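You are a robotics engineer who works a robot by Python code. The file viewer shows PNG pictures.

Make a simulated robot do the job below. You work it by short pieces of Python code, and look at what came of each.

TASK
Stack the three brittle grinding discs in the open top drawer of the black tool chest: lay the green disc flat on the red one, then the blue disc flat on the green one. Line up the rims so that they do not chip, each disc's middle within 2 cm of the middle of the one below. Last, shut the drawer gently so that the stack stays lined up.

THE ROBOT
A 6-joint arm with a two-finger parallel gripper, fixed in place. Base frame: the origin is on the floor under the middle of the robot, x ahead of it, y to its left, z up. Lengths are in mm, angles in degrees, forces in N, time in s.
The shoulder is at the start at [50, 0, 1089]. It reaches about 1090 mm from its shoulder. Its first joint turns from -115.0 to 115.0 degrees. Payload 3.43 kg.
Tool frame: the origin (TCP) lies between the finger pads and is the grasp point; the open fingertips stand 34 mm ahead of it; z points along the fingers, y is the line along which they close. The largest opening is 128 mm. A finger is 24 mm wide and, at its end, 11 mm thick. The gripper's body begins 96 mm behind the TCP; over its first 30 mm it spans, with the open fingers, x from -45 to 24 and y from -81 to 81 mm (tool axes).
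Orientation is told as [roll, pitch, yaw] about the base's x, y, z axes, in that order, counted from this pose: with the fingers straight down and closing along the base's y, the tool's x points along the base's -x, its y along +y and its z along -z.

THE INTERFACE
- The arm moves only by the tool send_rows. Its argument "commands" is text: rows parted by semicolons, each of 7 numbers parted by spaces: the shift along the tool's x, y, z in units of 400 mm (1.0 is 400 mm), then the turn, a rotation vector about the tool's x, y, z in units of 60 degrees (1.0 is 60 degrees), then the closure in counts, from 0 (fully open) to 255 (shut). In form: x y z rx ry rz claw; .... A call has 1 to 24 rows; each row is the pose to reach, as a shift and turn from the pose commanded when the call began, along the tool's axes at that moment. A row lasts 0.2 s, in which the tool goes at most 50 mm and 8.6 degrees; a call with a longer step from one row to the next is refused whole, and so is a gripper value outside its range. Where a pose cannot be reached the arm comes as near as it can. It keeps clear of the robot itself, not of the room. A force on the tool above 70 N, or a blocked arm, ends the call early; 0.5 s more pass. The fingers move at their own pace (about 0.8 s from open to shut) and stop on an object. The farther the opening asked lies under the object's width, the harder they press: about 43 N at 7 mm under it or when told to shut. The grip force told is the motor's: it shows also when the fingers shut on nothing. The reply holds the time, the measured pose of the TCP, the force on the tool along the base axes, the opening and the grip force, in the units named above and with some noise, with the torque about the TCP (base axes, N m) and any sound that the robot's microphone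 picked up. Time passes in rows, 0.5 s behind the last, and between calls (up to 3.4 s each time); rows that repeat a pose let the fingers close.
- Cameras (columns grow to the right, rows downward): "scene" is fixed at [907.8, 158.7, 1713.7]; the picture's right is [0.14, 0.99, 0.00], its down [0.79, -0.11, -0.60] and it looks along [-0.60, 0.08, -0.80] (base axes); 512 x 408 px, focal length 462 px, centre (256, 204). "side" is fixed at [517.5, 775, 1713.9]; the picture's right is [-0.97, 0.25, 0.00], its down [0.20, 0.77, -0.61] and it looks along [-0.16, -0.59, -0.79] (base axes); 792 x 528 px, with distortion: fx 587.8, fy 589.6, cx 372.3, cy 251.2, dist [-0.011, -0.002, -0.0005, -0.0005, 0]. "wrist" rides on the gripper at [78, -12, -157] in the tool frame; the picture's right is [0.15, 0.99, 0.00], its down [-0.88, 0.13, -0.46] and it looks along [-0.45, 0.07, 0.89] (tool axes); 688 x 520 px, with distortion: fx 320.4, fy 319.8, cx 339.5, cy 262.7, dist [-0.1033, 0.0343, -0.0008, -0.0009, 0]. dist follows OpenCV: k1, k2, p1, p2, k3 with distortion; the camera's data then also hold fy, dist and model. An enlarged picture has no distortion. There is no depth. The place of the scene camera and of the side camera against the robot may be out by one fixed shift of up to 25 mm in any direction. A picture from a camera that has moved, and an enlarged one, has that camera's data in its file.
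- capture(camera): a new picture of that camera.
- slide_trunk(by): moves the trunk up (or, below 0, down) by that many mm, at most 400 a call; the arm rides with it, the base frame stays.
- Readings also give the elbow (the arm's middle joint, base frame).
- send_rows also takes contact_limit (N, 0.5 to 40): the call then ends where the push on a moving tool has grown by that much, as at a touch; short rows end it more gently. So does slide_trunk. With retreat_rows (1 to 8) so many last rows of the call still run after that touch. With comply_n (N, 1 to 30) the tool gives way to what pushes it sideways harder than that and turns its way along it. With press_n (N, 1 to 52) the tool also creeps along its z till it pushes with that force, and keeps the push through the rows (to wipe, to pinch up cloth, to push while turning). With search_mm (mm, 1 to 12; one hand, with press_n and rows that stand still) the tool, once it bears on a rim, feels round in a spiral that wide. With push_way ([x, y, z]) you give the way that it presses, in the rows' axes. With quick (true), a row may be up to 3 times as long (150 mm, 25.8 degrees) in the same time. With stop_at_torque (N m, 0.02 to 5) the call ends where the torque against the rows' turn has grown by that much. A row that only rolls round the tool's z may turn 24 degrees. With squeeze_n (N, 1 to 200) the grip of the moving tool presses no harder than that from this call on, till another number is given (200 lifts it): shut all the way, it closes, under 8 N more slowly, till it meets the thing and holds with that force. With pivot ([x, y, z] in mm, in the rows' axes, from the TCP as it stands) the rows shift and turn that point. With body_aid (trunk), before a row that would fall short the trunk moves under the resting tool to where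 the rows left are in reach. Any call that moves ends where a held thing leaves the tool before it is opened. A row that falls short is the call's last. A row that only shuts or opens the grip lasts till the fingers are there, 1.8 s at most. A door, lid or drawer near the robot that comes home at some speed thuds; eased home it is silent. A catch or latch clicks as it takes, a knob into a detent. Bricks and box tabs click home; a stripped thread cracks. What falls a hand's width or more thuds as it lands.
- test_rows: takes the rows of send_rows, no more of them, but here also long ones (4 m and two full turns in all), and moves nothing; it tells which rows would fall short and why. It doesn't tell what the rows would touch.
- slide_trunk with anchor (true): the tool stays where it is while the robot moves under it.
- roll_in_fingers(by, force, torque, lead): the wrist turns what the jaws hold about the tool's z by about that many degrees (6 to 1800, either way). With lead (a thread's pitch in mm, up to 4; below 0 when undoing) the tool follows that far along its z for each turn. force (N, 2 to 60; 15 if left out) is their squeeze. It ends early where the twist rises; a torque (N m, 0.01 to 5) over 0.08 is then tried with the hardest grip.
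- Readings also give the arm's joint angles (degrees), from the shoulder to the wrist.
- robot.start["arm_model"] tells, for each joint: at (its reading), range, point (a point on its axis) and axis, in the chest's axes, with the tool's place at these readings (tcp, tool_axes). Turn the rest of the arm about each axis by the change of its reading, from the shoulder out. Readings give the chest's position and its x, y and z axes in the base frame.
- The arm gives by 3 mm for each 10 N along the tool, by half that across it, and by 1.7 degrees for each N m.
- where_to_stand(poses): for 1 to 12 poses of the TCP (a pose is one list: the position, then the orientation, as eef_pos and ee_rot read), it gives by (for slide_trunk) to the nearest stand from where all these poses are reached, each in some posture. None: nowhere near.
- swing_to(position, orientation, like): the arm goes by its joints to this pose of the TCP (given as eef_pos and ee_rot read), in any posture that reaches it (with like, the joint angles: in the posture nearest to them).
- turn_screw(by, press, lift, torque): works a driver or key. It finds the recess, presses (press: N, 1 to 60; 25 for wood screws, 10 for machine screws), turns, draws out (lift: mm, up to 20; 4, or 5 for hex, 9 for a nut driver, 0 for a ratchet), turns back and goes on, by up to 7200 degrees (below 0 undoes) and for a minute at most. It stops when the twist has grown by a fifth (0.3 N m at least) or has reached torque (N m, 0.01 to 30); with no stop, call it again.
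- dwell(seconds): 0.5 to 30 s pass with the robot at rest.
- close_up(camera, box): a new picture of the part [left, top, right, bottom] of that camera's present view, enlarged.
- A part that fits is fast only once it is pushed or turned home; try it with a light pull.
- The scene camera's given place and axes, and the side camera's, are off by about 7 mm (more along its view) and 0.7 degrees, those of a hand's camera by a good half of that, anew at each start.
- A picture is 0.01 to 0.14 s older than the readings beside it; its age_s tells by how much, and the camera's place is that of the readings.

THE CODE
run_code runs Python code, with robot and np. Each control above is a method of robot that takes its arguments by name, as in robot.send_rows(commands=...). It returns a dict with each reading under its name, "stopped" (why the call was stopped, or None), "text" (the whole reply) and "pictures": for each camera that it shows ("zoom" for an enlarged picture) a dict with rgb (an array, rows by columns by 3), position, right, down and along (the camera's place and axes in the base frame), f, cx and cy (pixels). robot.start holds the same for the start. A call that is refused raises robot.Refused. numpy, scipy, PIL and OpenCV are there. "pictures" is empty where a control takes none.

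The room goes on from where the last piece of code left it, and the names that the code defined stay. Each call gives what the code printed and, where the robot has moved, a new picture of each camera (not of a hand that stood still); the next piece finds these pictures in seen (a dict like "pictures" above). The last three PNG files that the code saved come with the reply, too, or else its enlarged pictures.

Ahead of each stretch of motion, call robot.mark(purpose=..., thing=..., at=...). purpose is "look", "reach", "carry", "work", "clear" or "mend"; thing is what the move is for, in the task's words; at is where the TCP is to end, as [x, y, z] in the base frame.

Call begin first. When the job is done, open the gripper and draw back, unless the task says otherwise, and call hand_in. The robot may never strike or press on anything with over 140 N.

Request:
begin()

```text
The code runs in /workdir/runs/start0.
time: 0.0
eef_pos: [476.6, -60.4, 1237.1]
ee_rot: [0.0, -0.1, -0.1]
contact_force: [0.2, -1.1, -0.6]
wrist_torque: [0.01, 0.01, 0.02]
opening: 128.1
gripper_force: 0.2
joint angles: [8.1, -4.3, 0.0, 103.0, 0.0, 81.3, -8.1]
elbow: [55.6, -0.4, 1512.2]
trunk travel left (down, up): [-604.0, 186.0]
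chest position: [49.7, -0.4, 1089.1]
chest axes: [[1.0, 0.0004, 0.0], [-0.0004, 1.0, 0.0], [0.0, 0.0, 1.0]]
at 0 s; pictures: scene, wrist, side
```

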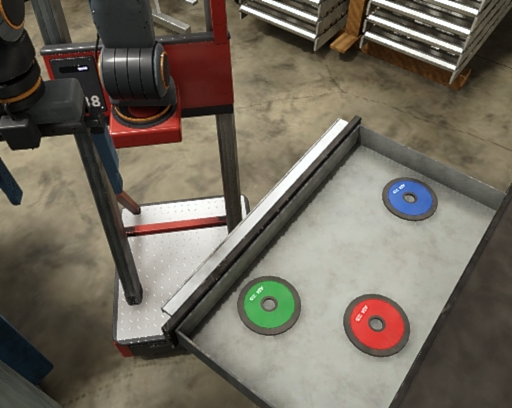

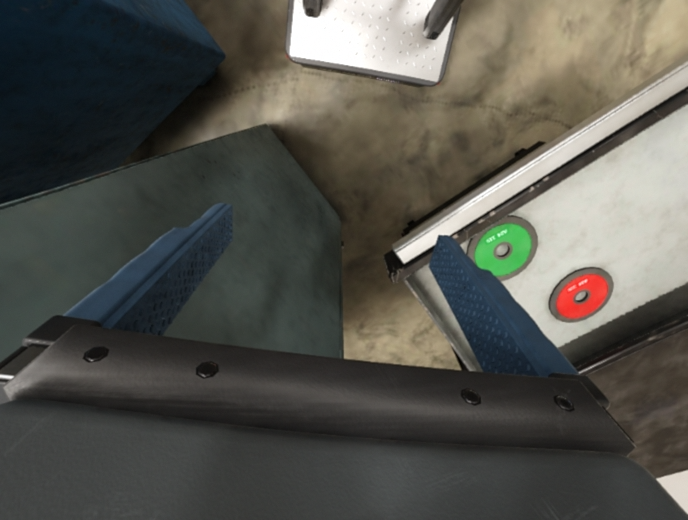

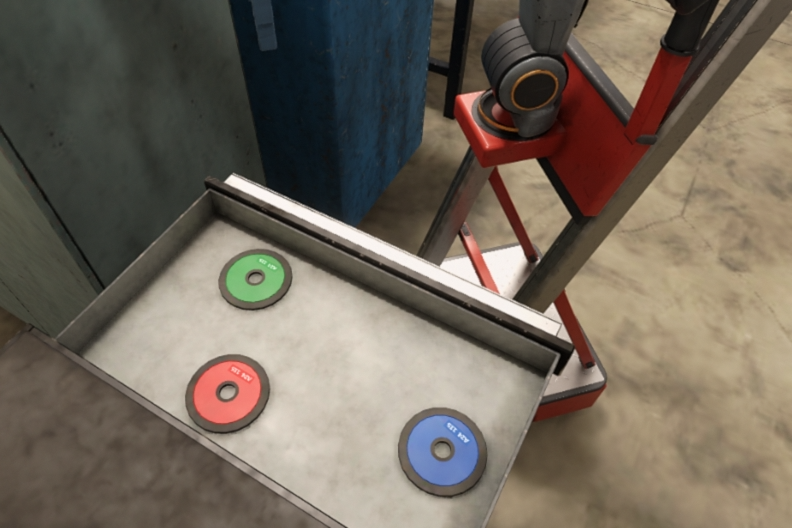

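```python
import json
s=robot.start
for k,v in s.items():
    if k not in('pictures',): print(k, v)
for c,p in s['pictures'].items():
    print(c,{k:(v if k!='rgb' else v.shape) for k,v in p.items()})
from PIL import Image
for c,p in s['pictures'].items():
    Image.fromarray(p['rgb']).resize((p['rgb'].shape[1]*2,p['rgb'].shape[0]*2),Image.LANCZOS).save(f'{c}0.png')
```

```text
stopped None
text time: 0.0
eef_pos: [476.6, -60.4, 1237.1]
ee_rot: [0.0, -0.1, -0.1]
contact_force: [0.2, -1.1, -0.6]
wrist_torque: [0.01, 0.01, 0.02]
opening: 128.1
gripper_force: 0.2
joint angles: [8.1, -4.3, 0.0, 103.0, 0.0, 81.3, -8.1]
elbow: [55.6, -0.4, 1512.2]
trunk travel left (down, up): [-604.0, 186.0]
chest position: [49.7, -0.4, 1089.1]
chest axes: [[1.0, 0.0004, 0.0], [-0.0004, 1.0, 0.0], [0.0, 0.0, 1.0]]
time 0.0
eef_pos [476.6, -60.4, 1237.1]
ee_rot [0.0, -0.1, -0.1]
contact_force [0.2, -1.1, -0.6]
wrist_torque [0.01, 0.01, 0.02]
opening 128.1
gripper_force 0.2
joint angles [8.1, -4.3, 0.0, 103.0, 0.0, 81.3, -8.1]
elbow [55.6, -0.4, 1512.2]
trunk travel left (down, up) [-604.0, 186.0]
chest position [49.7, -0.4, 1089.1]
chest axes [[1.0, 0.0004, 0.0], [-0.0004, 1.0, 0.0], [0.0, 0.0, 1.0]]
arm_model {'at': [8.07, -4.26, 0.0, 102.99, 0.0, 81.27, -8.09], 'range': [[-112.0, 112.0], [-18.0, 155.0], [0.0, 0.0], [2.0, 147.0], [-164.0, 164.0], [-115.0, 115.0], [-172.0, 172.0]], 'point': [[0.0, 0.0, -99.9], [0.0, 0.0, 0.1], [-9.3, 1.3, 125.7], [9.7, -1.4, 422.0], [147.4, -20.9, 442.2], [426.9, -60.5, 398.8], [426.9, -60.5, 328.8]], 'axis': [[0.0, 0.0, -1.0], [0.1404, 0.9901, 0.0], [0.0, 0.0, 0.0], [0.1404, 0.9901, 0.0], [0.9786, -0.1387, -0.1518], [0.1404, 0.9901, 0.0], [0.0, 0.0, -1.0]], 'slides': [False, False, False, False, False, False, False], 'tcp': [426.9, -60.5, 147.8], 'tool_axes':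 [[-1.0, -0.0004, 0.0], [-0.0004, 1.0, 0.0], [0.0, 0.0, -1.0]]}
scene {'position': array([ 907.8,  158.7, 1713.7]), 'right': array([0.1397, 0.9902, 0.    ]), 'down': array([ 0.7899, -0.1115, -0.6031]), 'along': array([-0.5972,  0.0843, -0.7977]), 'f': 462.5, 'cx': 256.0, 'cy': 204.0, 'age_s': 0.119, 'rgb': (408, 512, 3)}
wrist {'position': array([ 399.9,  -72.9, 1394.7]), 'right': array([-1.476e-01,  9.890e-01, -7.000e-04]), 'down': array([0.8804, 0.1318, 0.4555]), 'along': array([ 0.4507,  0.0667, -0.8902]), 'f': 320.4, 'cx': 339.5, 'cy': 262.7, 'fy': 319.8, 'dist': array([-0.1033,  0.0343, -0.0008, -0.0009,  0.    ]), 'model': 'radial', 'age_s': 0.108, 'rgb': (520, 688, 3)}
side {'position': array([ 517.5,  775. , 1713.9]), 'right': array([-0.9671,  0.2546,  0.    ]), 'down': array([ 0.2015,  0.7654, -0.6111]), 'along': array([-0.1556, -0.591 , -0.7915]), 'f': 587.8, 'cx': 372.3, 'cy': 251.2, 'fy': 589.6, 'dist': array([-0.011 , -0.002 , -0.0005, -0.0005,  0.    ]), 'model': 'radial', 'age_s': 0.11, 'rgb': (528, 792, 3)}
at 0 s; pictures: scene0.png, wrist0.png, side0.png
```

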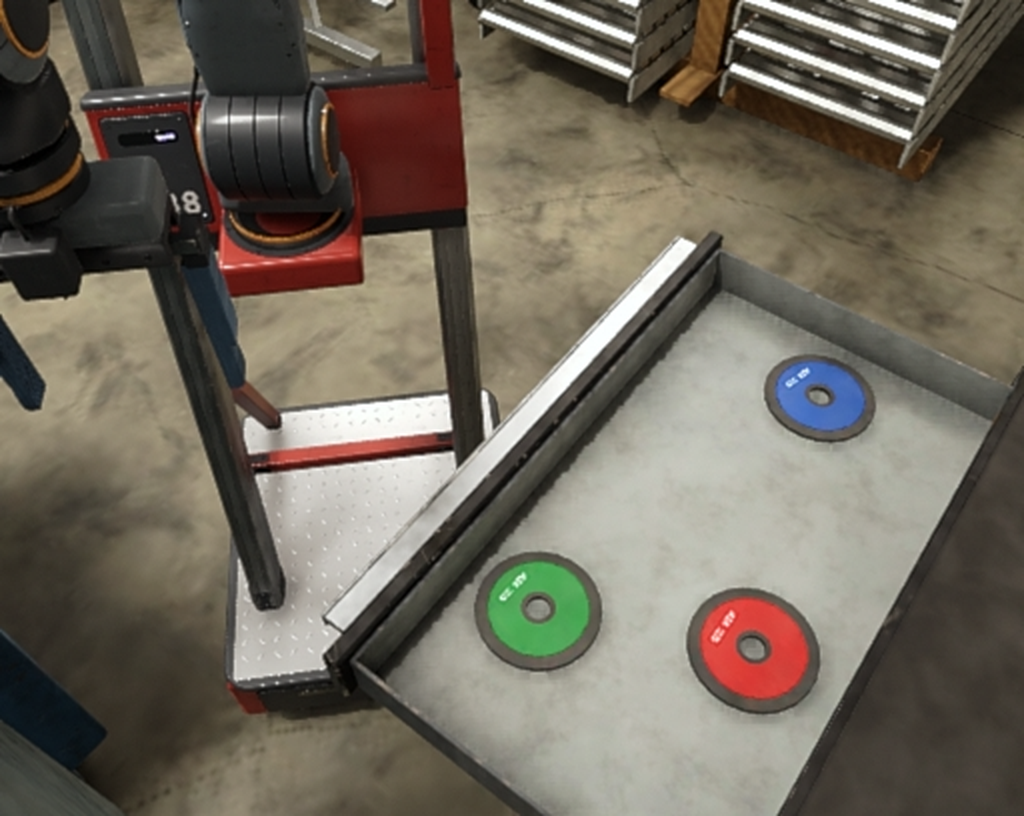

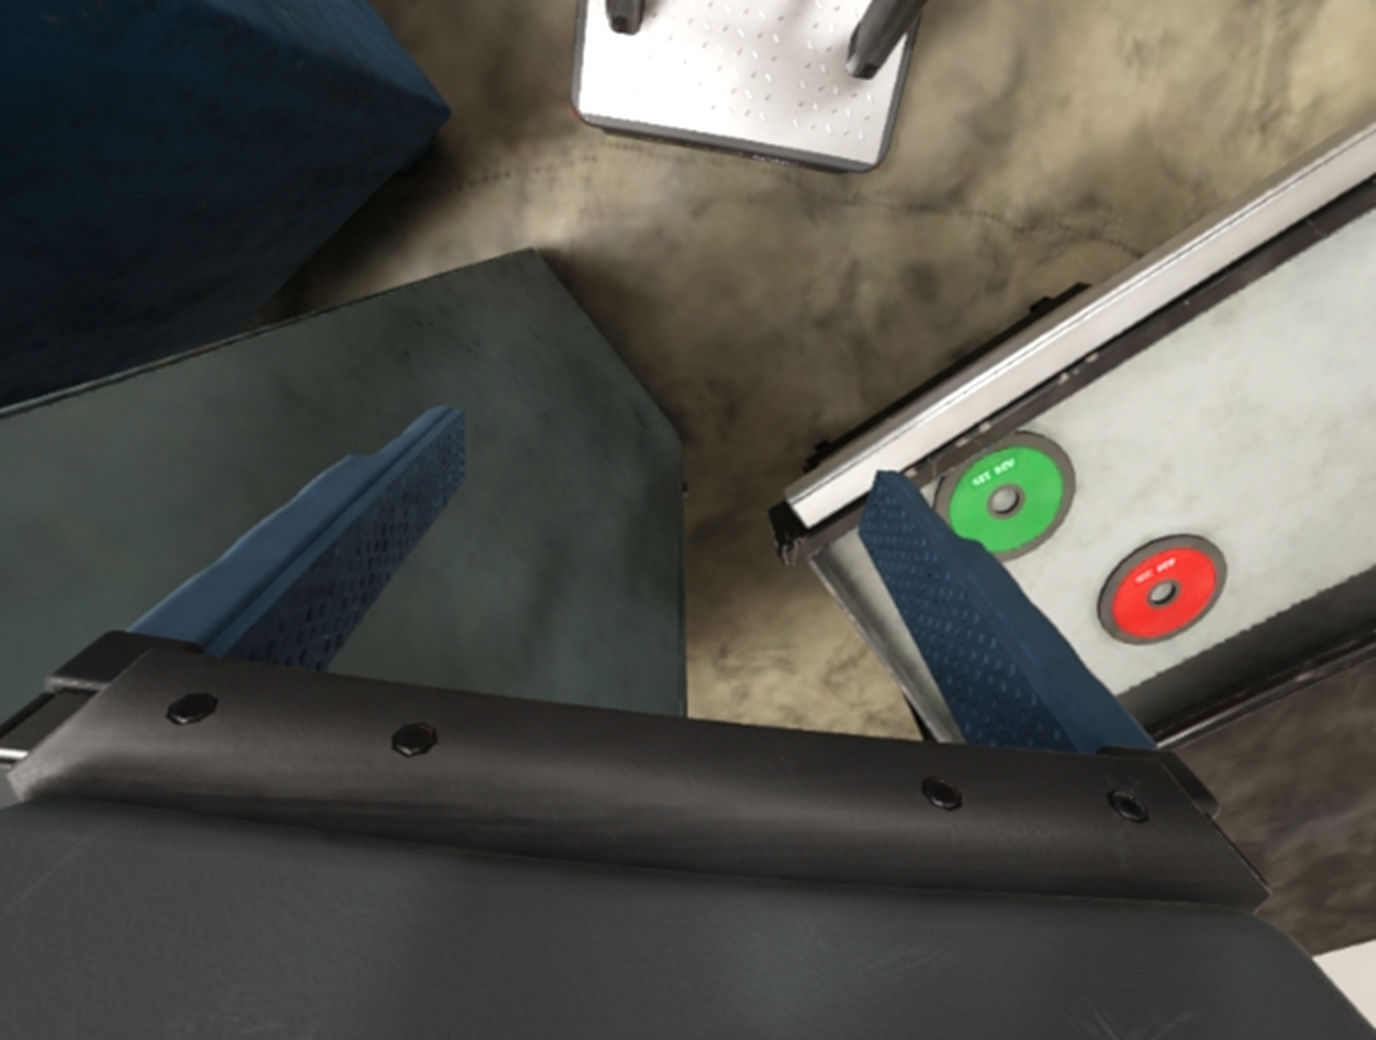

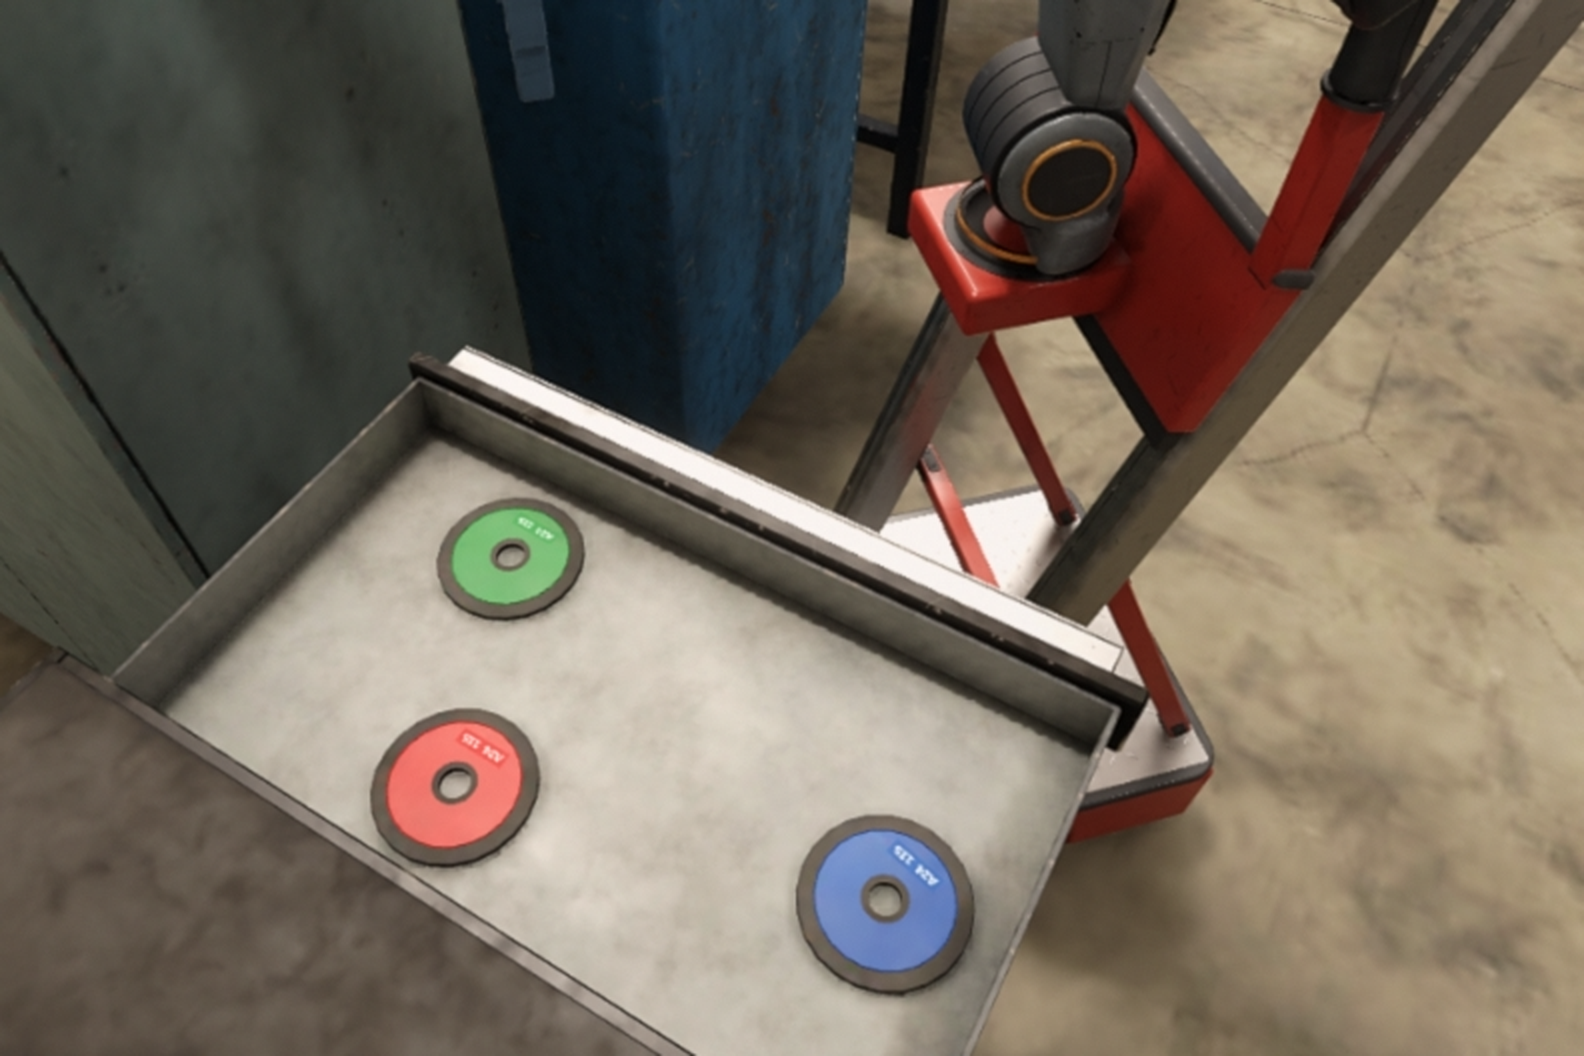

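```python
import cv2
Z={}
def zoom(cam,box,name):
    r=robot.close_up(camera=cam,box=box)
    p=r['pictures']['zoom']; Z[name]=p
    print(name,{k:(v if k!='rgb' else v.shape) for k,v in p.items()})
    Image.fromarray(p['rgb']).save(name+'.png')
    return p
zoom('side',[195,238,315,318],'side_g')
zoom('side',[158,346,298,440],'side_r')
zoom('side',[367,402,517,502],'side_b')
```

```text
side_g {'position': array([ 517.5,  775. , 1713.9]), 'right': array([-0.9671,  0.2546,  0.    ]), 'down': array([ 0.2015,  0.7654, -0.6111]), 'along': array([-0.1556, -0.591 , -0.7915]), 'f': 3857.4, 'cx': 1166.0, 'cy': 86.0, 'age_s': 0.11, 'rgb': (524, 792, 3)}
side_r {'position': array([ 517.5,  775. , 1713.9]), 'right': array([-0.9671,  0.2546,  0.    ]), 'down': array([ 0.2015,  0.7654, -0.6111]), 'along': array([-0.1556, -0.591 , -0.7915]), 'f': 3267.7, 'cx': 1199.6, 'cy': -525.8, 'age_s': 0.11, 'rgb': (524, 792, 3)}
side_b {'position': array([ 517.5,  775. , 1713.9]), 'right': array([-0.9671,  0.2546,  0.    ]), 'down': array([ 0.2015,  0.7654, -0.6111]), 'along': array([-0.1556, -0.591 , -0.7915]), 'f': 3064.2, 'cx': 31.0, 'cy': -784.8, 'age_s': 0.11, 'rgb': (524, 792, 3)}
at 0 s; pictures: side_g.png, side_r.png, side_b.png
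```

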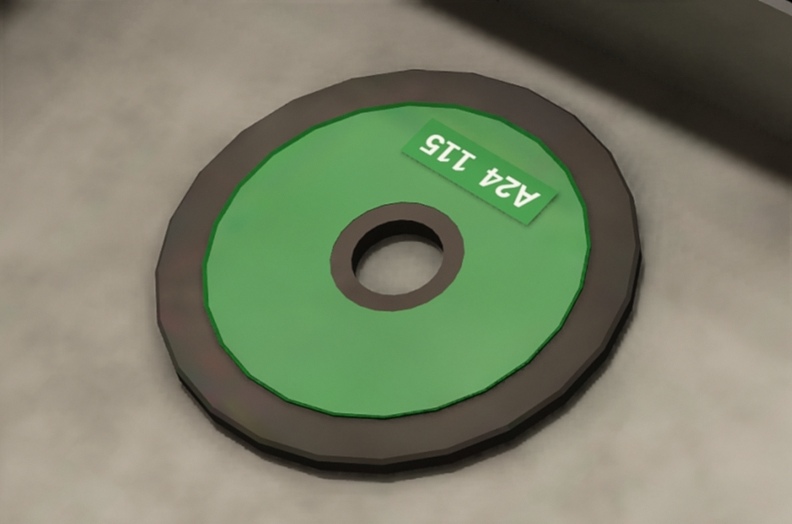

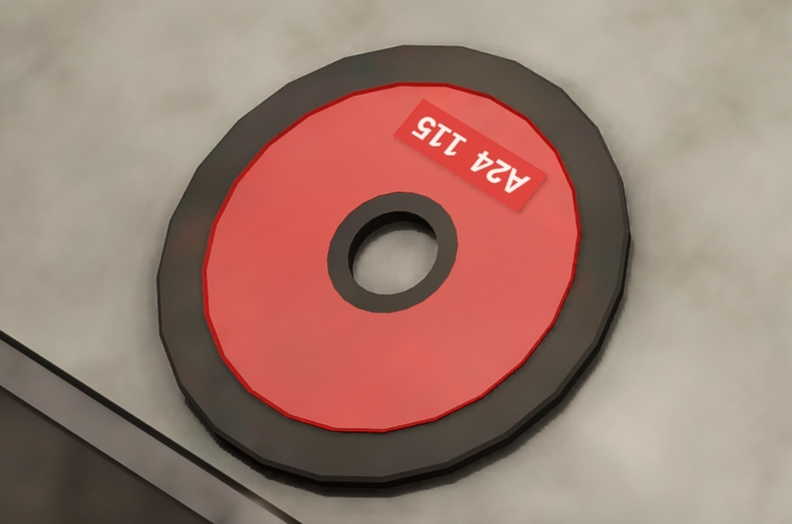

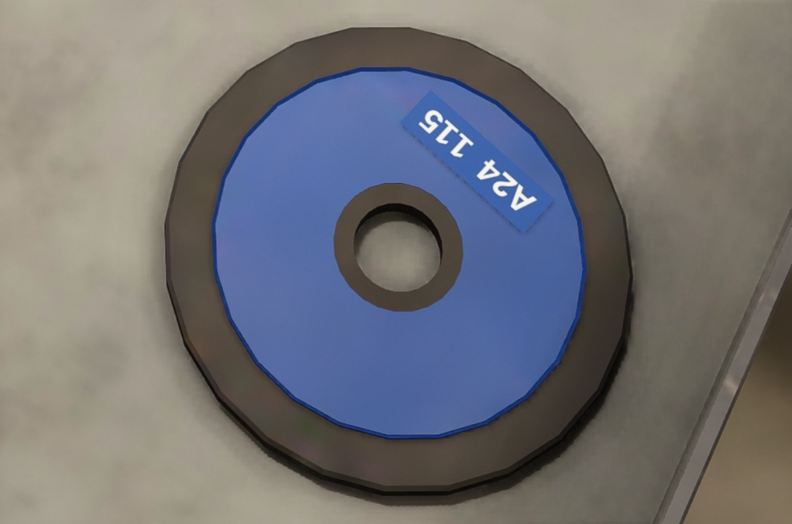

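```python
zoom('scene',[224,269,314,341],'scene_g')
zoom('scene',[332,289,422,361],'scene_r')
zoom('scene',[365,163,455,235],'scene_b')
```

```text
scene_g {'position': array([ 907.8,  158.7, 1713.7]), 'right': array([0.1397, 0.9902, 0.    ]), 'down': array([ 0.7899, -0.1115, -0.6031]), 'along': array([-0.5972,  0.0843, -0.7977]), 'f': 2620.6, 'cx': 182.3, 'cy': -368.3, 'age_s': 0.119, 'rgb': (408, 512, 3)}
scene_r {'position': array([ 907.8,  158.7, 1713.7]), 'right': array([0.1397, 0.9902, 0.    ]), 'down': array([ 0.7899, -0.1115, -0.6031]), 'along': array([-0.5972,  0.0843, -0.7977]), 'f': 2620.6, 'cx': -429.7, 'cy': -481.7, 'age_s': 0.119, 'rgb': (408, 512, 3)}
scene_b {'position': array([ 907.8,  158.7, 1713.7]), 'right': array([0.1397, 0.9902, 0.    ]), 'down': array([ 0.7899, -0.1115, -0.6031]), 'along': array([-0.5972,  0.0843, -0.7977]), 'f': 2620.6, 'cx': -616.7, 'cy': 232.3, 'age_s': 0.119, 'rgb': (408, 512, 3)}
at 0 s; pictures: scene_g.png, scene_r.png, scene_b.png
```

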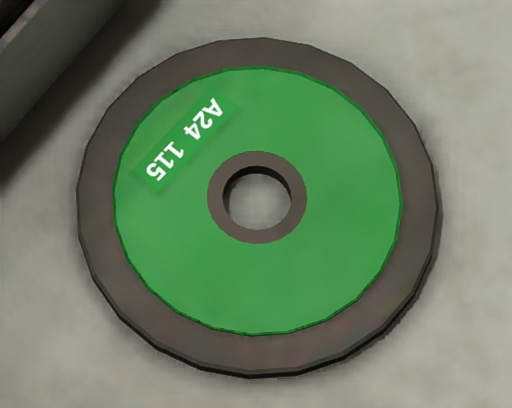

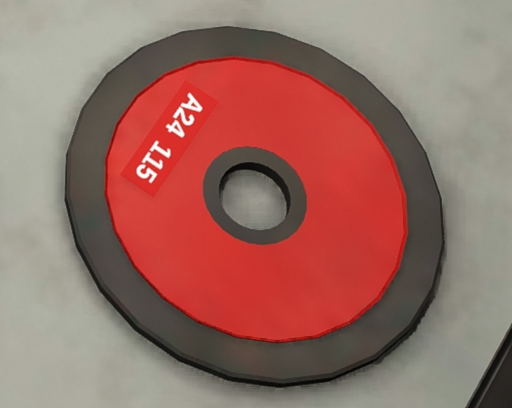

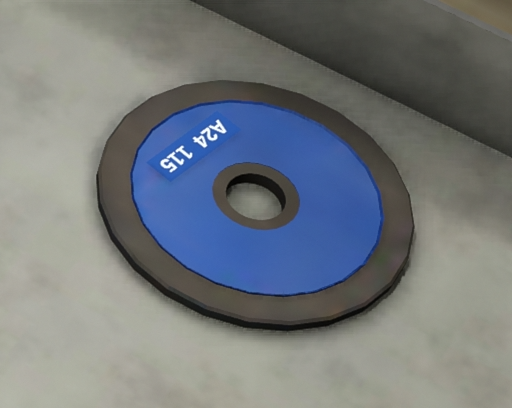

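```python
zoom('wrist',[445,205,560,292],'wrist_g')
zoom('wrist',[524,251,639,338],'wrist_r')
```

```text
wrist_g {'position': array([ 399.9,  -72.9, 1394.7]), 'right': array([-1.476e-01,  9.890e-01, -7.000e-04]), 'down': array([0.8804, 0.1318, 0.4555]), 'along': array([ 0.4507,  0.0667, -0.8902]), 'f': 1763.5, 'cx': -587.8, 'cy': 339.6, 'age_s': 0.108, 'rgb': (516, 688, 3)}
wrist_r {'position': array([ 399.9,  -72.9, 1394.7]), 'right': array([-1.476e-01,  9.890e-01, -7.000e-04]), 'down': array([0.8804, 0.1318, 0.4555]), 'along': array([ 0.4507,  0.0667, -0.8902]), 'f': 1660.4, 'cx': -989.9, 'cy': 78.0, 'age_s': 0.108, 'rgb': (516, 688, 3)}
at 0 s; pictures: wrist_g.png, wrist_r.png
```

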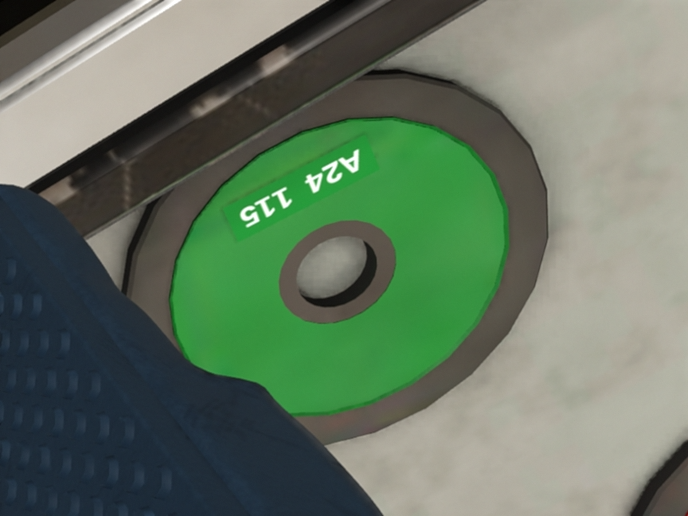

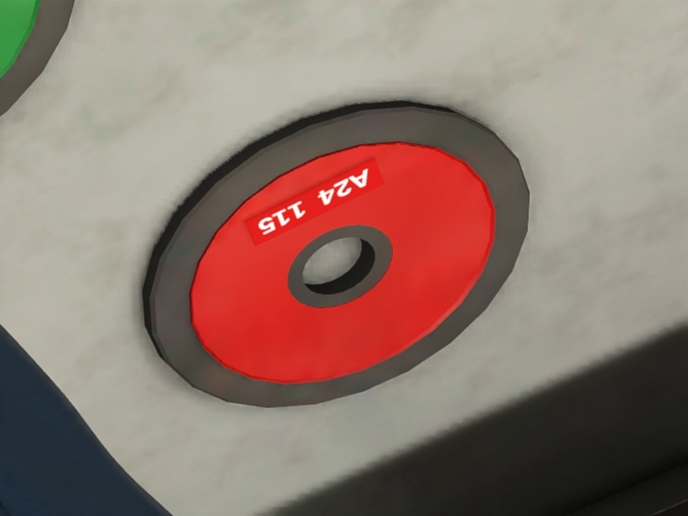

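```python
from scipy.optimize import least_squares
from scipy.spatial.transform import Rotation as Rot
def ray(p,uv):
    uv=np.atleast_2d(np.array(uv,float))
    if 'dist' in p and p['dist'] is not None:
        K=np.array([[p['f'],0,p['cx']],[0,p.get('fy',p['f']),p['cy']],[0,0,1]])
        n=cv2.undistortPoints(uv.reshape(-1,1,2),K,np.array(p['dist'])).reshape(-1,2)
    else:
        n=(uv-[p['cx'],p['cy']])/[p['f'],p.get('fy',p['f'])]
    d=n[:,:1]*p['right']+n[:,1:]*p['down']+p['along']
    return d/np.linalg.norm(d,axis=1,keepdims=True)
def proj(p,X):
    X=np.atleast_2d(np.array(X,float))-p['position']
    c=np.stack([X@p['right'],X@p['down'],X@p['along']],1)
    if 'dist' in p and p['dist'] is not None:
        K=np.array([[p['f'],0,p['cx']],[0,p.get('fy',p['f']),p['cy']],[0,0,1]])
        return cv2.projectPoints(c,np.zeros(3),np.zeros(3),K,np.array(p['dist']))[0].reshape(-1,2)
    return c[:,:2]/c[:,2:]*[p['f'],p.get('fy',p['f'])]+[p['cx'],p['cy']]
def onz(p,uv,z):
    d=ray(p,uv); t=(z-p['position'][2])/d[:,2]
    return p['position']+d*t[:,None]
def tri(obs):
    A=np.zeros((3,3));b=np.zeros(3)
    for p,uv in obs:
        d=ray(p,uv)[0];M=np.eye(3)-np.outer(d,d);A+=M;b+=M@p['position']
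    X=np.linalg.solve(A,b)
    res=[np.linalg.norm(np.cross(X-p['position'],ray(p,uv)[0])) for p,uv in obs]
    return X,res
def colmask(rgb,col):
    a=cv2.GaussianBlur(rgb,(0,0),0.8).astype(float)+1
    r,g,b=a[...,0],a[...,1],a[...,2]
    if col=='g': m=(g>1.25*r)&(g>1.15*b)&(g-r>20)
    if col=='r': m=(r>1.6*g)&(r>1.6*b)&(r-g>45)
    if col=='b': m=(b>1.4*r)&(b>1.25*g)&(b-r>35)
    return m.astype(np.uint8)
def contours(p,col):
    m=colmask(p['rgb'],col)
    cs,h=cv2.findContours(m,cv2.RETR_CCOMP,cv2.CHAIN_APPROX_NONE)
    i=max(range(len(cs)),key=lambda i:cv2.contourArea(cs[i]))
    ch=[j for j in range(len(cs)) if h[0][j][3]==i]
    j=max(ch,key=lambda j:cv2.contourArea(cs[j])) if ch else None
    return cs[i][:,0,:].astype(float), (cs[j][:,0,:].astype(float) if j is not None else None)
def circfit(P):
    c=P.mean(0)[:2]
    f=lambda q:np.linalg.norm(P[:,:2]-q[:2],axis=1)-q[2]
    r=least_squares(f,[c[0],c[1],30],loss='cauchy',f_scale=0.3)
    return r.x,np.median(abs(r.fun))
cen={}
for name,p in Z.items():
    o,i=contours(p,name[-1])
    z=900
    qo,eo=circfit(onz(p,o,z));qi,ei=circfit(onz(p,i,z))
    cen[name]=proj(p,[qi[0],qi[1],z])[0]
    print(name,qo.round(2),round(eo,2),qi.round(2),round(ei,2), 'z if R=46:',p['position'][2]-(p['position'][2]-z)*46/qo[2])
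for c in 'grb':
    print(c,tri([(Z[n],cen[n]) for n in Z if n[-1]==c]), tri([(Z[n],cen[n]) for n in Z if n[-1]==c and n[0]=='s']))
```

```text
side_g [563.39 169.93  49.67] 0.11 [563.38 170.32  17.23] 0.07 z if R=46: 960.1046408072526
side_r [631.63 364.79  49.78] 0.11 [631.56 365.06  17.05] 0.06 z if R=46: 961.7462819211861
side_b [351.24 527.56  49.58] 0.1 [351.35 527.67  17.33] 0.06 z if R=46: 958.719689841985
scene_g [536.5  236.27  48.58] 0.13 [536.77 236.14  16.68] 0.07 z if R=46: 943.1780066001959
scene_r [603.05 426.88  48.79] 0.12 [603.27 426.66  16.62] 0.06 z if R=46: 946.5106316584787
scene_b [328.25 587.3   48.65] 0.19 [328.56 586.98  16.81] 0.1 z if R=46: 944.3678828883961
wrist_g [585.16 243.54  50.94] 0.12 [584.92 243.13  17.44] 0.07 z if R=46: 947.9842330420728
wrist_r [655.13 442.44  51.16] 0.14 [654.8  441.93  17.2 ] 0.1 z if R=46: 949.8776972940764
g (array([562.83758025, 218.29693835, 955.93327039]), [np.float64(5.873955299777657), np.float64(12.492138431979917), np.float64(9.630663047668286)]) (array([563.74780023, 226.88459974, 970.74311964]), [np.float64(5.505889452732776), np.float64(5.505889452732684)])
r (array([626.06559106, 397.05310251, 954.81199399]), [np.float64(4.620449279241578), np.float64(11.040671955637594), np.float64(9.12245789147415)]) (array([625.30368174, 402.09642723, 968.77601236]), [np.float64(4.098534231584577), np.float64(4.0985342315844)])
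b (array([369.45159498, 550.7656047 , 965.46656569]), [np.float64(5.461358253537548), np.float64(5.4613582535375675)]) (array([369.45159498, 550.7656047 , 965.46656569]), [np.float64(5.461358253537548), np.float64(5.4613582535375675)])
at 0 s; pictures: none, as the robot has not moved
```

```python
zoom('wrist',[160,180,275,267],'wrist_fL')
zoom('wrist',[400,215,515,302],'wrist_fR')
zoom('side',[215,0,347,88],'side_f')
```

```text
wrist_fL {'position': array([ 399.9,  -72.9, 1394.7]), 'right': array([-1.476e-01,  9.890e-01, -7.000e-04]), 'down': array([0.8804, 0.1318, 0.4555]), 'along': array([ 0.4507,  0.0667, -0.8902]), 'f': 1819.9, 'cx': 1055.6, 'cy': 488.6, 'age_s': 0.108, 'rgb': (516, 688, 3)}
wrist_fR {'position': array([ 399.9,  -72.9, 1394.7]), 'right': array([-1.476e-01,  9.890e-01, -7.000e-04]), 'down': array([0.8804, 0.1318, 0.4555]), 'along': array([ 0.4507,  0.0667, -0.8902]), 'f': 1826.5, 'cx': -346.6, 'cy': 282.3, 'age_s': 0.108, 'rgb': (516, 688, 3)}
side_f {'position': array([ 517.5,  775. , 1713.9]), 'right': array([-0.9671,  0.2546,  0.    ]), 'down': array([ 0.2015,  0.7654, -0.6111]), 'along': array([-0.1556, -0.591 , -0.7915]), 'f': 3493.4, 'cx': 939.3, 'cy': 1491.1, 'age_s': 0.11, 'rgb': (524, 792, 3)}
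at 0 s; pictures: wrist_fL.png, wrist_fR.png, side_f.png
```

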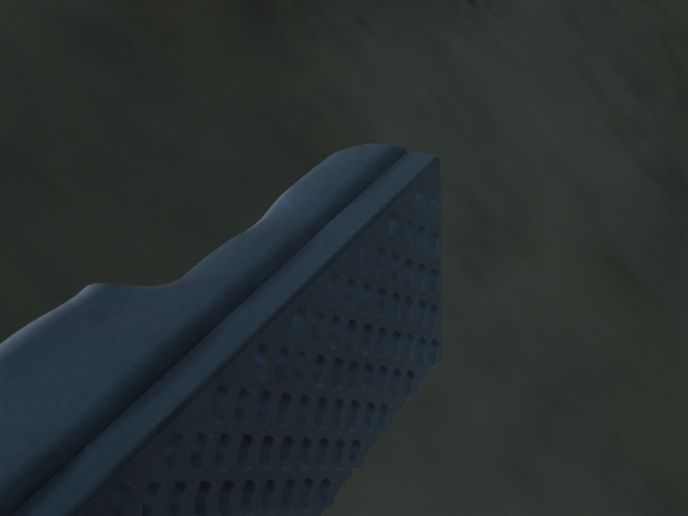

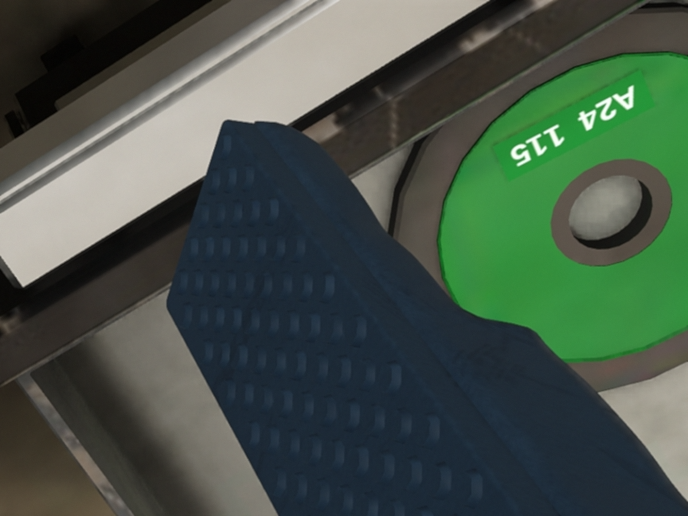

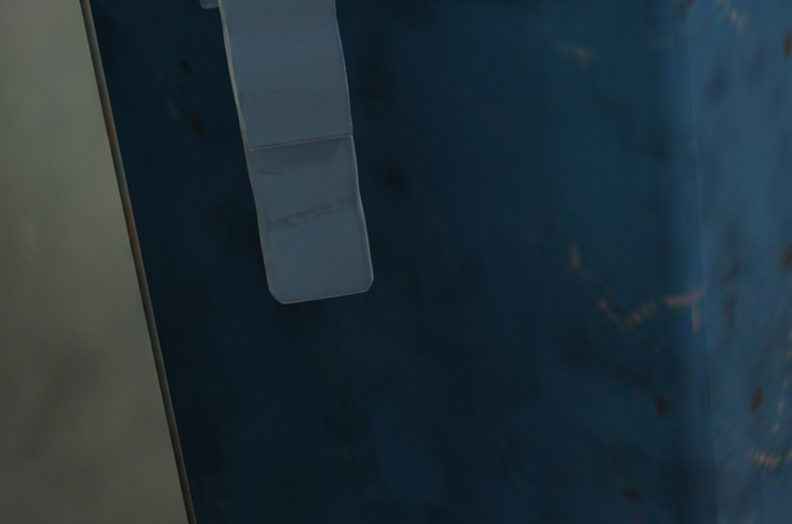

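```python
zoom('scene',[0,100,150,220],'scene_f')
zoom('scene',[140,285,230,357],'scene_c1')
zoom('scene',[305,100,395,172],'scene_c2')
```

```text
scene_f {'position': array([ 907.8,  158.7, 1713.7]), 'right': array([0.1397, 0.9902, 0.    ]), 'down': array([ 0.7899, -0.1115, -0.6031]), 'along': array([-0.5972,  0.0843, -0.7977]), 'f': 1572.4, 'cx': 870.4, 'cy': 353.6, 'age_s': 0.119, 'rgb': (408, 512, 3)}
scene_c1 {'position': array([ 907.8,  158.7, 1713.7]), 'right': array([0.1397, 0.9902, 0.    ]), 'down': array([ 0.7899, -0.1115, -0.6031]), 'along': array([-0.5972,  0.0843, -0.7977]), 'f': 2620.6, 'cx': 658.3, 'cy': -459.0, 'age_s': 0.119, 'rgb': (408, 512, 3)}
scene_c2 {'position': array([ 907.8,  158.7, 1713.7]), 'right': array([0.1397, 0.9902, 0.    ]), 'down': array([ 0.7899, -0.1115, -0.6031]), 'along': array([-0.5972,  0.0843, -0.7977]), 'f': 2620.6, 'cx': -276.7, 'cy': 589.3, 'age_s': 0.119, 'rgb': (408, 512, 3)}
at 0 s; pictures: scene_f.png, scene_c1.png, scene_c2.png
```

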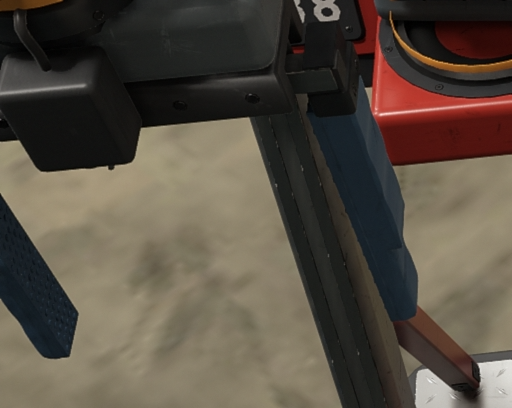

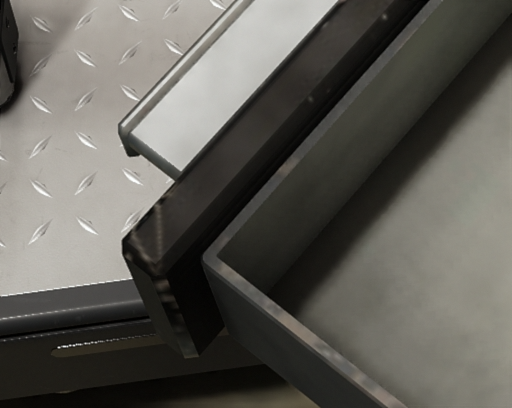

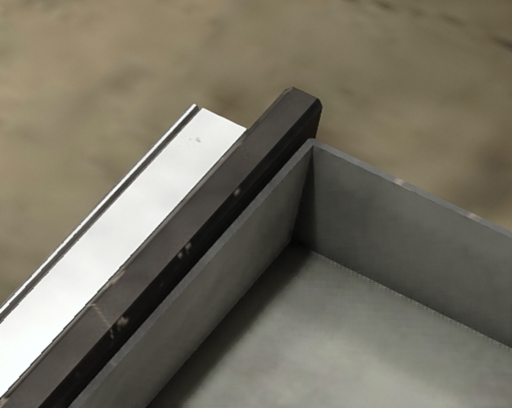

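```python
zoom('side',[170,155,302,243],'side_c1')
zoom('side',[490,300,622,388],'side_c2')
zoom('wrist',[365,215,480,302],'wrist_c1')
```

```text
side_c1 {'position': array([ 517.5,  775. , 1713.9]), 'right': array([-0.9671,  0.2546,  0.    ]), 'down': array([ 0.2015,  0.7654, -0.6111]), 'along': array([-0.1556, -0.591 , -0.7915]), 'f': 3503.6, 'cx': 1208.8, 'cy': 572.2, 'age_s': 0.11, 'rgb': (524, 792, 3)}
side_c2 {'position': array([ 517.5,  775. , 1713.9]), 'right': array([-0.9671,  0.2546,  0.    ]), 'down': array([ 0.2015,  0.7654, -0.6111]), 'along': array([-0.1556, -0.591 , -0.7915]), 'f': 3490.1, 'cx': -697.9, 'cy': -289.2, 'age_s': 0.11, 'rgb': (524, 792, 3)}
wrist_c1 {'position': array([ 399.9,  -72.9, 1394.7]), 'right': array([-1.476e-01,  9.890e-01, -7.000e-04]), 'down': array([0.8804, 0.1318, 0.4555]), 'along': array([ 0.4507,  0.0667, -0.8902]), 'f': 1854.5, 'cx': -146.1, 'cy': 282.3, 'age_s': 0.108, 'rgb': (516, 688, 3)}
at 0 s; pictures: side_c1.png, side_c2.png, wrist_c1.png
```

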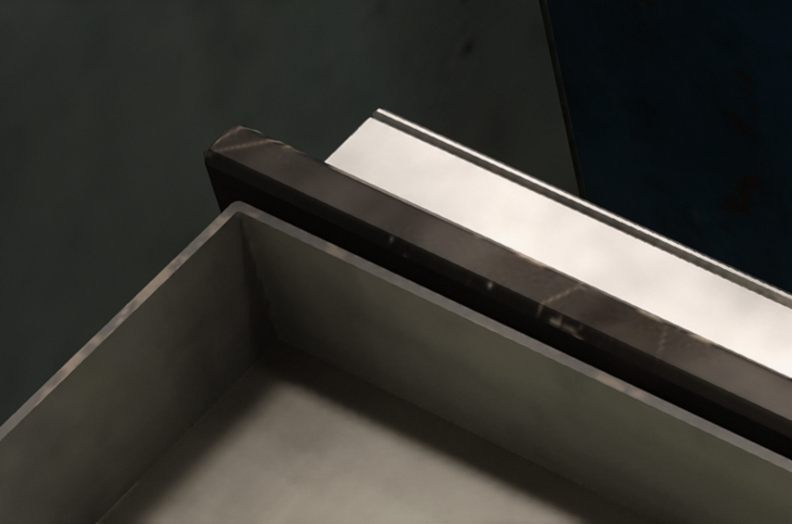

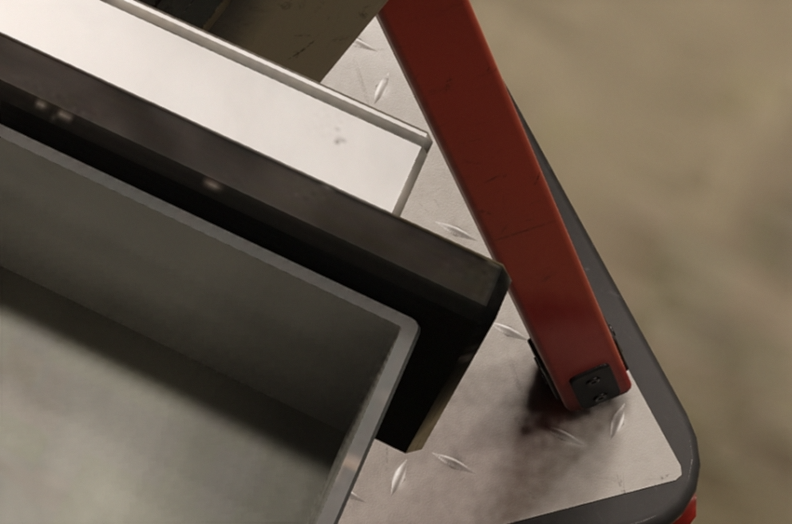

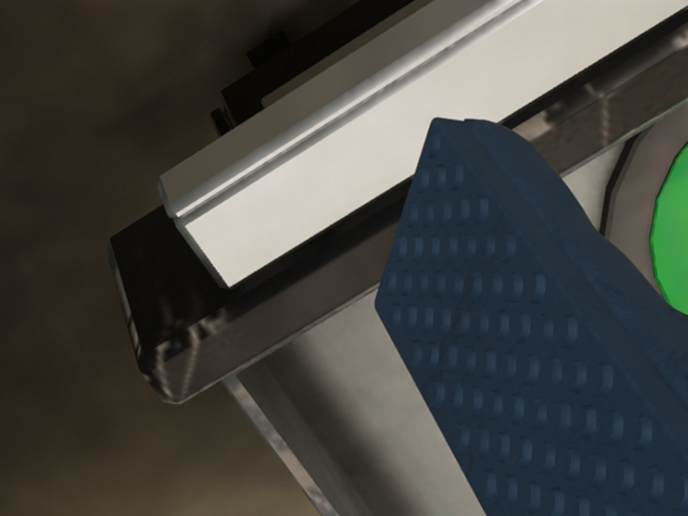

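```python
R0=np.diag([-1.,1,-1])
def Rtool(rpy): return Rot.from_euler('xyz',rpy,degrees=True).as_matrix()@R0
P0=np.array(s['eef_pos']);Rt0=Rtool(s['ee_rot'])
for n,pts in [('wrist_fL',[[12,-64,34],[-12,-64,34]]),('wrist_fR',[[12,64,34],[-12,64,34]]),('side_f',[[12,64,34],[-12,64,34],[12,75,34],[-12,75,34]]),('scene_f',[[12,-64,34],[-12,-64,34],[-12,-75,34],[-12,64,34],[-12,75,34]])]:
    print(n,proj(Z[n],P0+np.array(pts)@Rt0.T).round(1).tolist())
w=s['pictures']['wrist']
print((w['position']-P0)@Rt0, w['right']@Rt0,w['down']@Rt0,w['along']@Rt0)
# fingertips back-projected on z_tool=34
for n,uv in [('wrist_fL',[(440,157),(441,360)]),('wrist_fR',[(224,121),(167,302)])]:
    print(n,((onz(Z[n],uv,P0[2]-34)-P0)@Rt0).round(2))
# ratio of rim to label
def radial(p,c,z,rs,angs):
    from scipy.ndimage import map_coordinates
    out=[]
    for a in angs:
        X=np.stack([c[0]+rs*np.cos(a),c[1]+rs*np.sin(a),np.full_like(rs,z)],1)
        uv=proj(p,X)
        out.append(np.stack([map_coordinates(p['rgb'][...,k].astype(float),[uv[:,1],uv[:,0]],order=1) for k in range(3)],1))
    return np.array(out)
ims=[]
for n in ['side_b','side_g','scene_g','wrist_r']:
    p=Z[n];o,i=contours(p,n[-1]);q,_=circfit(onz(p,o,900));z=p['position'][2]-(p['position'][2]-900)*46/q[2]
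    q,_=circfit(onz(p,o,z))
    rs=np.arange(40,66,0.1)
    im=radial(p,q,z,rs,np.radians(np.arange(0,360,0.36))).transpose(1,0,2).astype(np.uint8).copy()
    im[175,::6]=255
    ims.append(im)
Image.fromarray(np.vstack(ims)).save('rad.png')
```

```text
wrist_fL [[496.3, 144.1], [493.9, 347.9]]
wrist_fR [[243.8, 103.3], [183.9, 291.3]]
side_f [[354.4, 329.0], [258.0, 343.3], [361.3, 354.4], [264.2, 368.9]]
scene_f [[40.2, 327.9], [29.6, 374.3], [1.3, 377.3], [352.8, 339.5], [380.1, 336.6]]
[  76.40288604  -12.63384765 -157.73358837] [1.49326899e-01 9.88740883e-01 4.39376196e-04] [-0.88096228  0.13333639 -0.45396312] [-0.44902852  0.06748652  0.89098506]
wrist_fL [[  9.64 -69.99  33.98]
 [-14.44 -69.95  34.03]]
wrist_fR [[  9.58  62.43  33.98]
 [-13.73  62.44  34.02]]
at 0 s; pictures: rad.png
```

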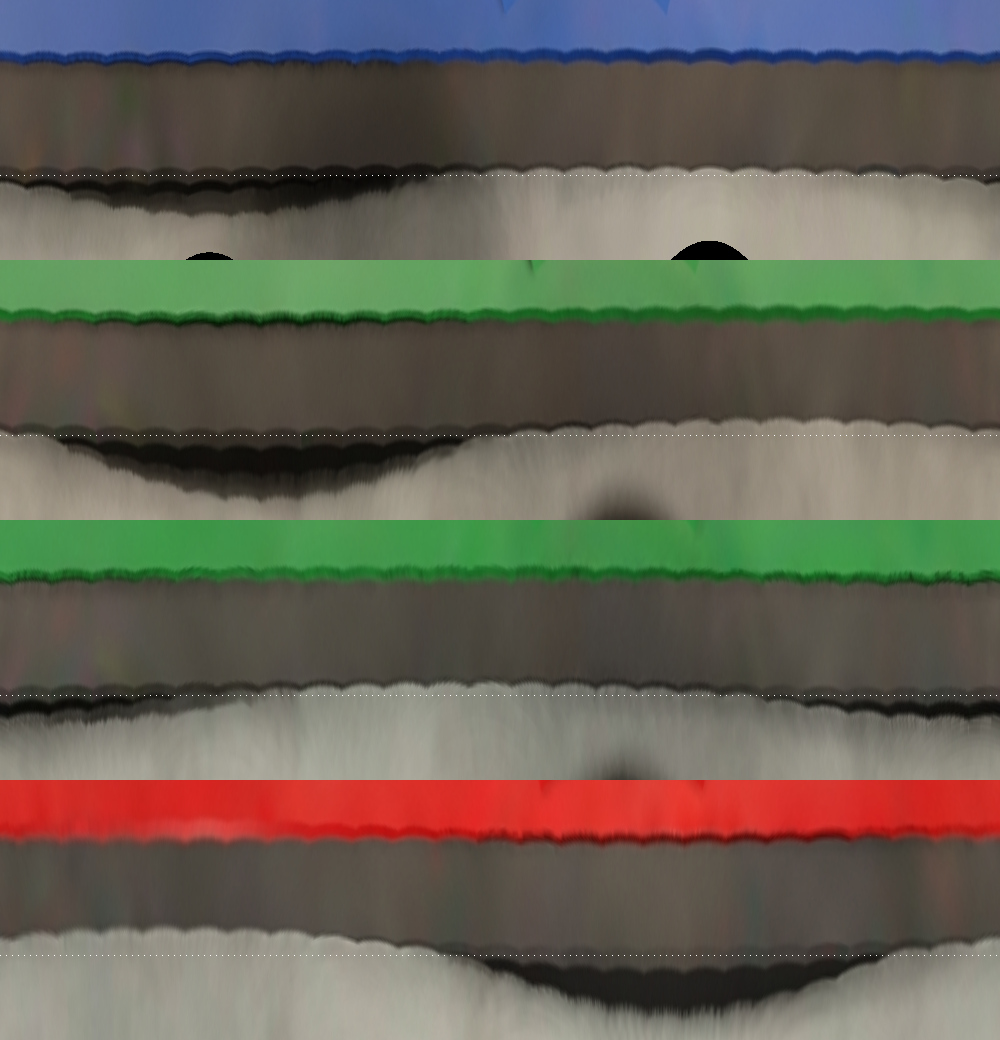

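```python
RL=45.8
def camR(p): 
    M=np.stack([p['right'],p['down'],p['along']],1); U,_,V=np.linalg.svd(M); return U@V
def corr(p,cam,C):
    q=dict(p); R=camR(p); c=C[cam]
    pos=p['position']+R@c[:3]+(C['shift'] if cam!='wrist' else 0)
    R2=R@Rot.from_rotvec(np.radians(c[3:])).as_matrix()
    q.update(position=pos,right=R2[:,0],down=R2[:,1],along=R2[:,2]); return q
disc_obs=[]  # (cam, pic, discname, contour)
for n in ['side_g','side_r','side_b','scene_g','scene_r','scene_b','wrist_g','wrist_r']:
    p=Z[n];o,i=contours(p,n[-1]);P=onz(p,o,950);q,_=circfit(P)
    ok=abs(np.linalg.norm(P[:,:2]-q[:2],axis=1)-q[2])<0.6
    o=o[ok]; disc_obs.append((n.split('_')[0],p,n[-1],o[np.linspace(0,len(o)-1,100).astype(int)]))
pt_obs=[('h1','side_c1',(371,117)),('h1','scene_c1',(130,133)),('h1','wrist_c1',(184,224)),
('l1','side_c1',(378,110)),('l1','scene_c1',(121,125)),('l1','wrist_c1',(176,212)),
('h2','side_c2',(422,149)),('h2','scene_c2',(202,109)),('l2','side_c2',(428,137)),('l2','scene_c2',(195,105)),
('i1','side_c1',(241,212)),('i1','scene_c1',(217,257)),('i1','wrist_c1',(236,371)),('i2','side_c2',(402,326)),('i2','scene_c2',(313,146)),
('p1','side_c1',(228,140)),('p1','scene_c1',(147,254)),('p1','wrist_c1',(165,382)),('p2','side_c2',(492,280)),('p2','scene_c2',(303,95))]
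fix_obs=[('wrist',Z['wrist_fL'],P0+Rt0@[11.5,-64,34],(440,157),6),('wrist',Z['wrist_fL'],P0+Rt0@[-11.5,-64,34],(441,360),6),
('wrist',Z['wrist_fR'],P0+Rt0@[11.5,64,34],(224,121),6),('wrist',Z['wrist_fR'],P0+Rt0@[-11.5,64,34],(167,302),6),
('side',Z['side_f'],P0+Rt0@[0,73,34],(325,298),6),('scene',Z['scene_f'],P0+Rt0@[11.5,-64,34],(78,314),3),('scene',Z['scene_f'],P0+Rt0@[-11.5,-64,34],(69,356),3)]
names=sorted(set(o[0] for o in pt_obs))
def unpack(x):
    C={'scene':x[0:6],'side':x[6:12],'wrist':x[12:18],'shift':x[18:21]}
    D={'g':np.r_[x[21:23],x[27]],'r':np.r_[x[23:25],x[27]],'b':np.r_[x[25:27],x[27]]}
    Pn={n:x[28+3*i:31+3*i] for i,n in enumerate(names)}
    return C,D,Pn
def resid(x):
    C,D,Pn=unpack(x); r=[]
    for c in('scene','side'): r+=list(C[c]/[4,4,7,.4,.4,.4])
    r+=list(C['wrist']/[2.3,2.3,4,.25,.25,.25]); r+=list(C['shift']/12)
    for cam,p,d,o in disc_obs:
        P=onz(corr(p,cam,C),o,D[d][2]); e=np.linalg.norm(P[:,:2]-D[d][:2],axis=1)-RL
        m=e.mean(); r+=list((e-m)/(0.5*np.sqrt(len(o)/2))); r.append(m/0.15)
    for n,z,uv in pt_obs:
        r+=list((proj(corr(Z[z],z.split('_')[0],C),Pn[n])[0]-uv)/3)
    for cam,p,X,uv,sg in fix_obs:
        r+=list((proj(corr(p,cam,C),X)[0]-uv)/sg)
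    return np.array(r)
x0=np.r_[np.zeros(21),563,218,626,397,369,550,950,np.concatenate([tri([(Z[z],uv) for m,z,uv in pt_obs if m==n])[0] for n in names])]
sol=least_squares(resid,x0); C,D,Pn=unpack(sol.x)
sd=np.sqrt(np.diag(np.linalg.inv(sol.jac.T@sol.jac)))
np.set_printoptions(precision=2,suppress=True,linewidth=150)
print(sol.cost,C,D,Pn,sd[:28],sep='\n')
u=Pn['i2']-Pn['i1'];print(np.degrees(np.arctan2(u[1],u[0])),np.linalg.norm(u))
u=Pn['h2']-Pn['h1'];print(np.degrees(np.arctan2(u[1],u[0])),np.linalg.norm(u))
```

```text
12.53604709535107
{'scene': array([-3.17, -0.23, -8.97,  0.25, -0.44,  0.26]), 'side': array([ 1.14,  4.21,  3.9 , -0.2 ,  0.03,  0.03]), 'wrist': array([ 2.96, -1.45,  5.51,  0.14,  0.26,  0.09]), 'shift': array([ 6.06, -5.4 , -9.92])}
{'g': array([565.06, 215.85, 946.57]), 'r': array([628.02, 394.85, 946.57]), 'b': array([369.65, 545.22, 946.57])}
{'h1': array([571.42,  35.46, 996.67]), 'h2': array([167.91, 440.36, 997.04]), 'i1': array([610.75,  58.53, 991.98]), 'i2': array([190.92, 479.54, 993.62]), 'l1': array([568.82,  32.96, 996.61]), 'l2': array([165.39, 438.  , 997.4 ]), 'p1': array([ 610.95,   39.6 , 1001.31]), 'p2': array([ 171.65,  478.67, 1004.01])}
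[3.44 3.35 4.24 0.19 0.21 0.17 3.34 3.46 4.33 0.19 0.2  0.17 0.65 0.73 0.91 0.18 0.15 0.16 4.02 3.69 4.15 1.13 0.77 1.53 1.01 1.95 1.05 1.16]
134.91974321611485 594.5613501896477
134.90137797052222 571.631832377372
at 0 s; pictures: none, as the robot has not moved
```

```python
zoom('side',[0,300,132,388],'side_c3')
zoom('scene',[422,165,512,237],'scene_c4')
zoom('wrist',[520,290,688,416],'wrist_e')
```

```text
side_c3 {'position': array([ 517.5,  775. , 1713.9]), 'right': array([-0.97,  0.25,  0.  ]), 'down': array([ 0.2 ,  0.77, -0.61]), 'along': array([-0.16, -0.59, -0.79]), 'f': 3479.9, 'cx': 2215.6, 'cy': -288.9, 'age_s': 0.11, 'rgb': (524, 792, 3)}
scene_c4 {'position': array([ 907.8,  158.7, 1713.7]), 'right': array([0.14, 0.99, 0.  ]), 'down': array([ 0.79, -0.11, -0.6 ]), 'along': array([-0.6 ,  0.08, -0.8 ]), 'f': 2620.6, 'cx': -938.7, 'cy': 221.0, 'age_s': 0.119, 'rgb': (408, 512, 3)}
wrist_e {'position': array([ 399.9,  -72.9, 1394.7]), 'right': array([-0.15,  0.99, -0.  ]), 'down': array([0.88, 0.13, 0.46]), 'along': array([ 0.45,  0.07, -0.89]), 'f': 1144.2, 'cx': -667.0, 'cy': -91.6, 'age_s': 0.108, 'rgb': (516, 688, 3)}
at 0 s; pictures: side_c3.png, scene_c4.png, wrist_e.png
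```

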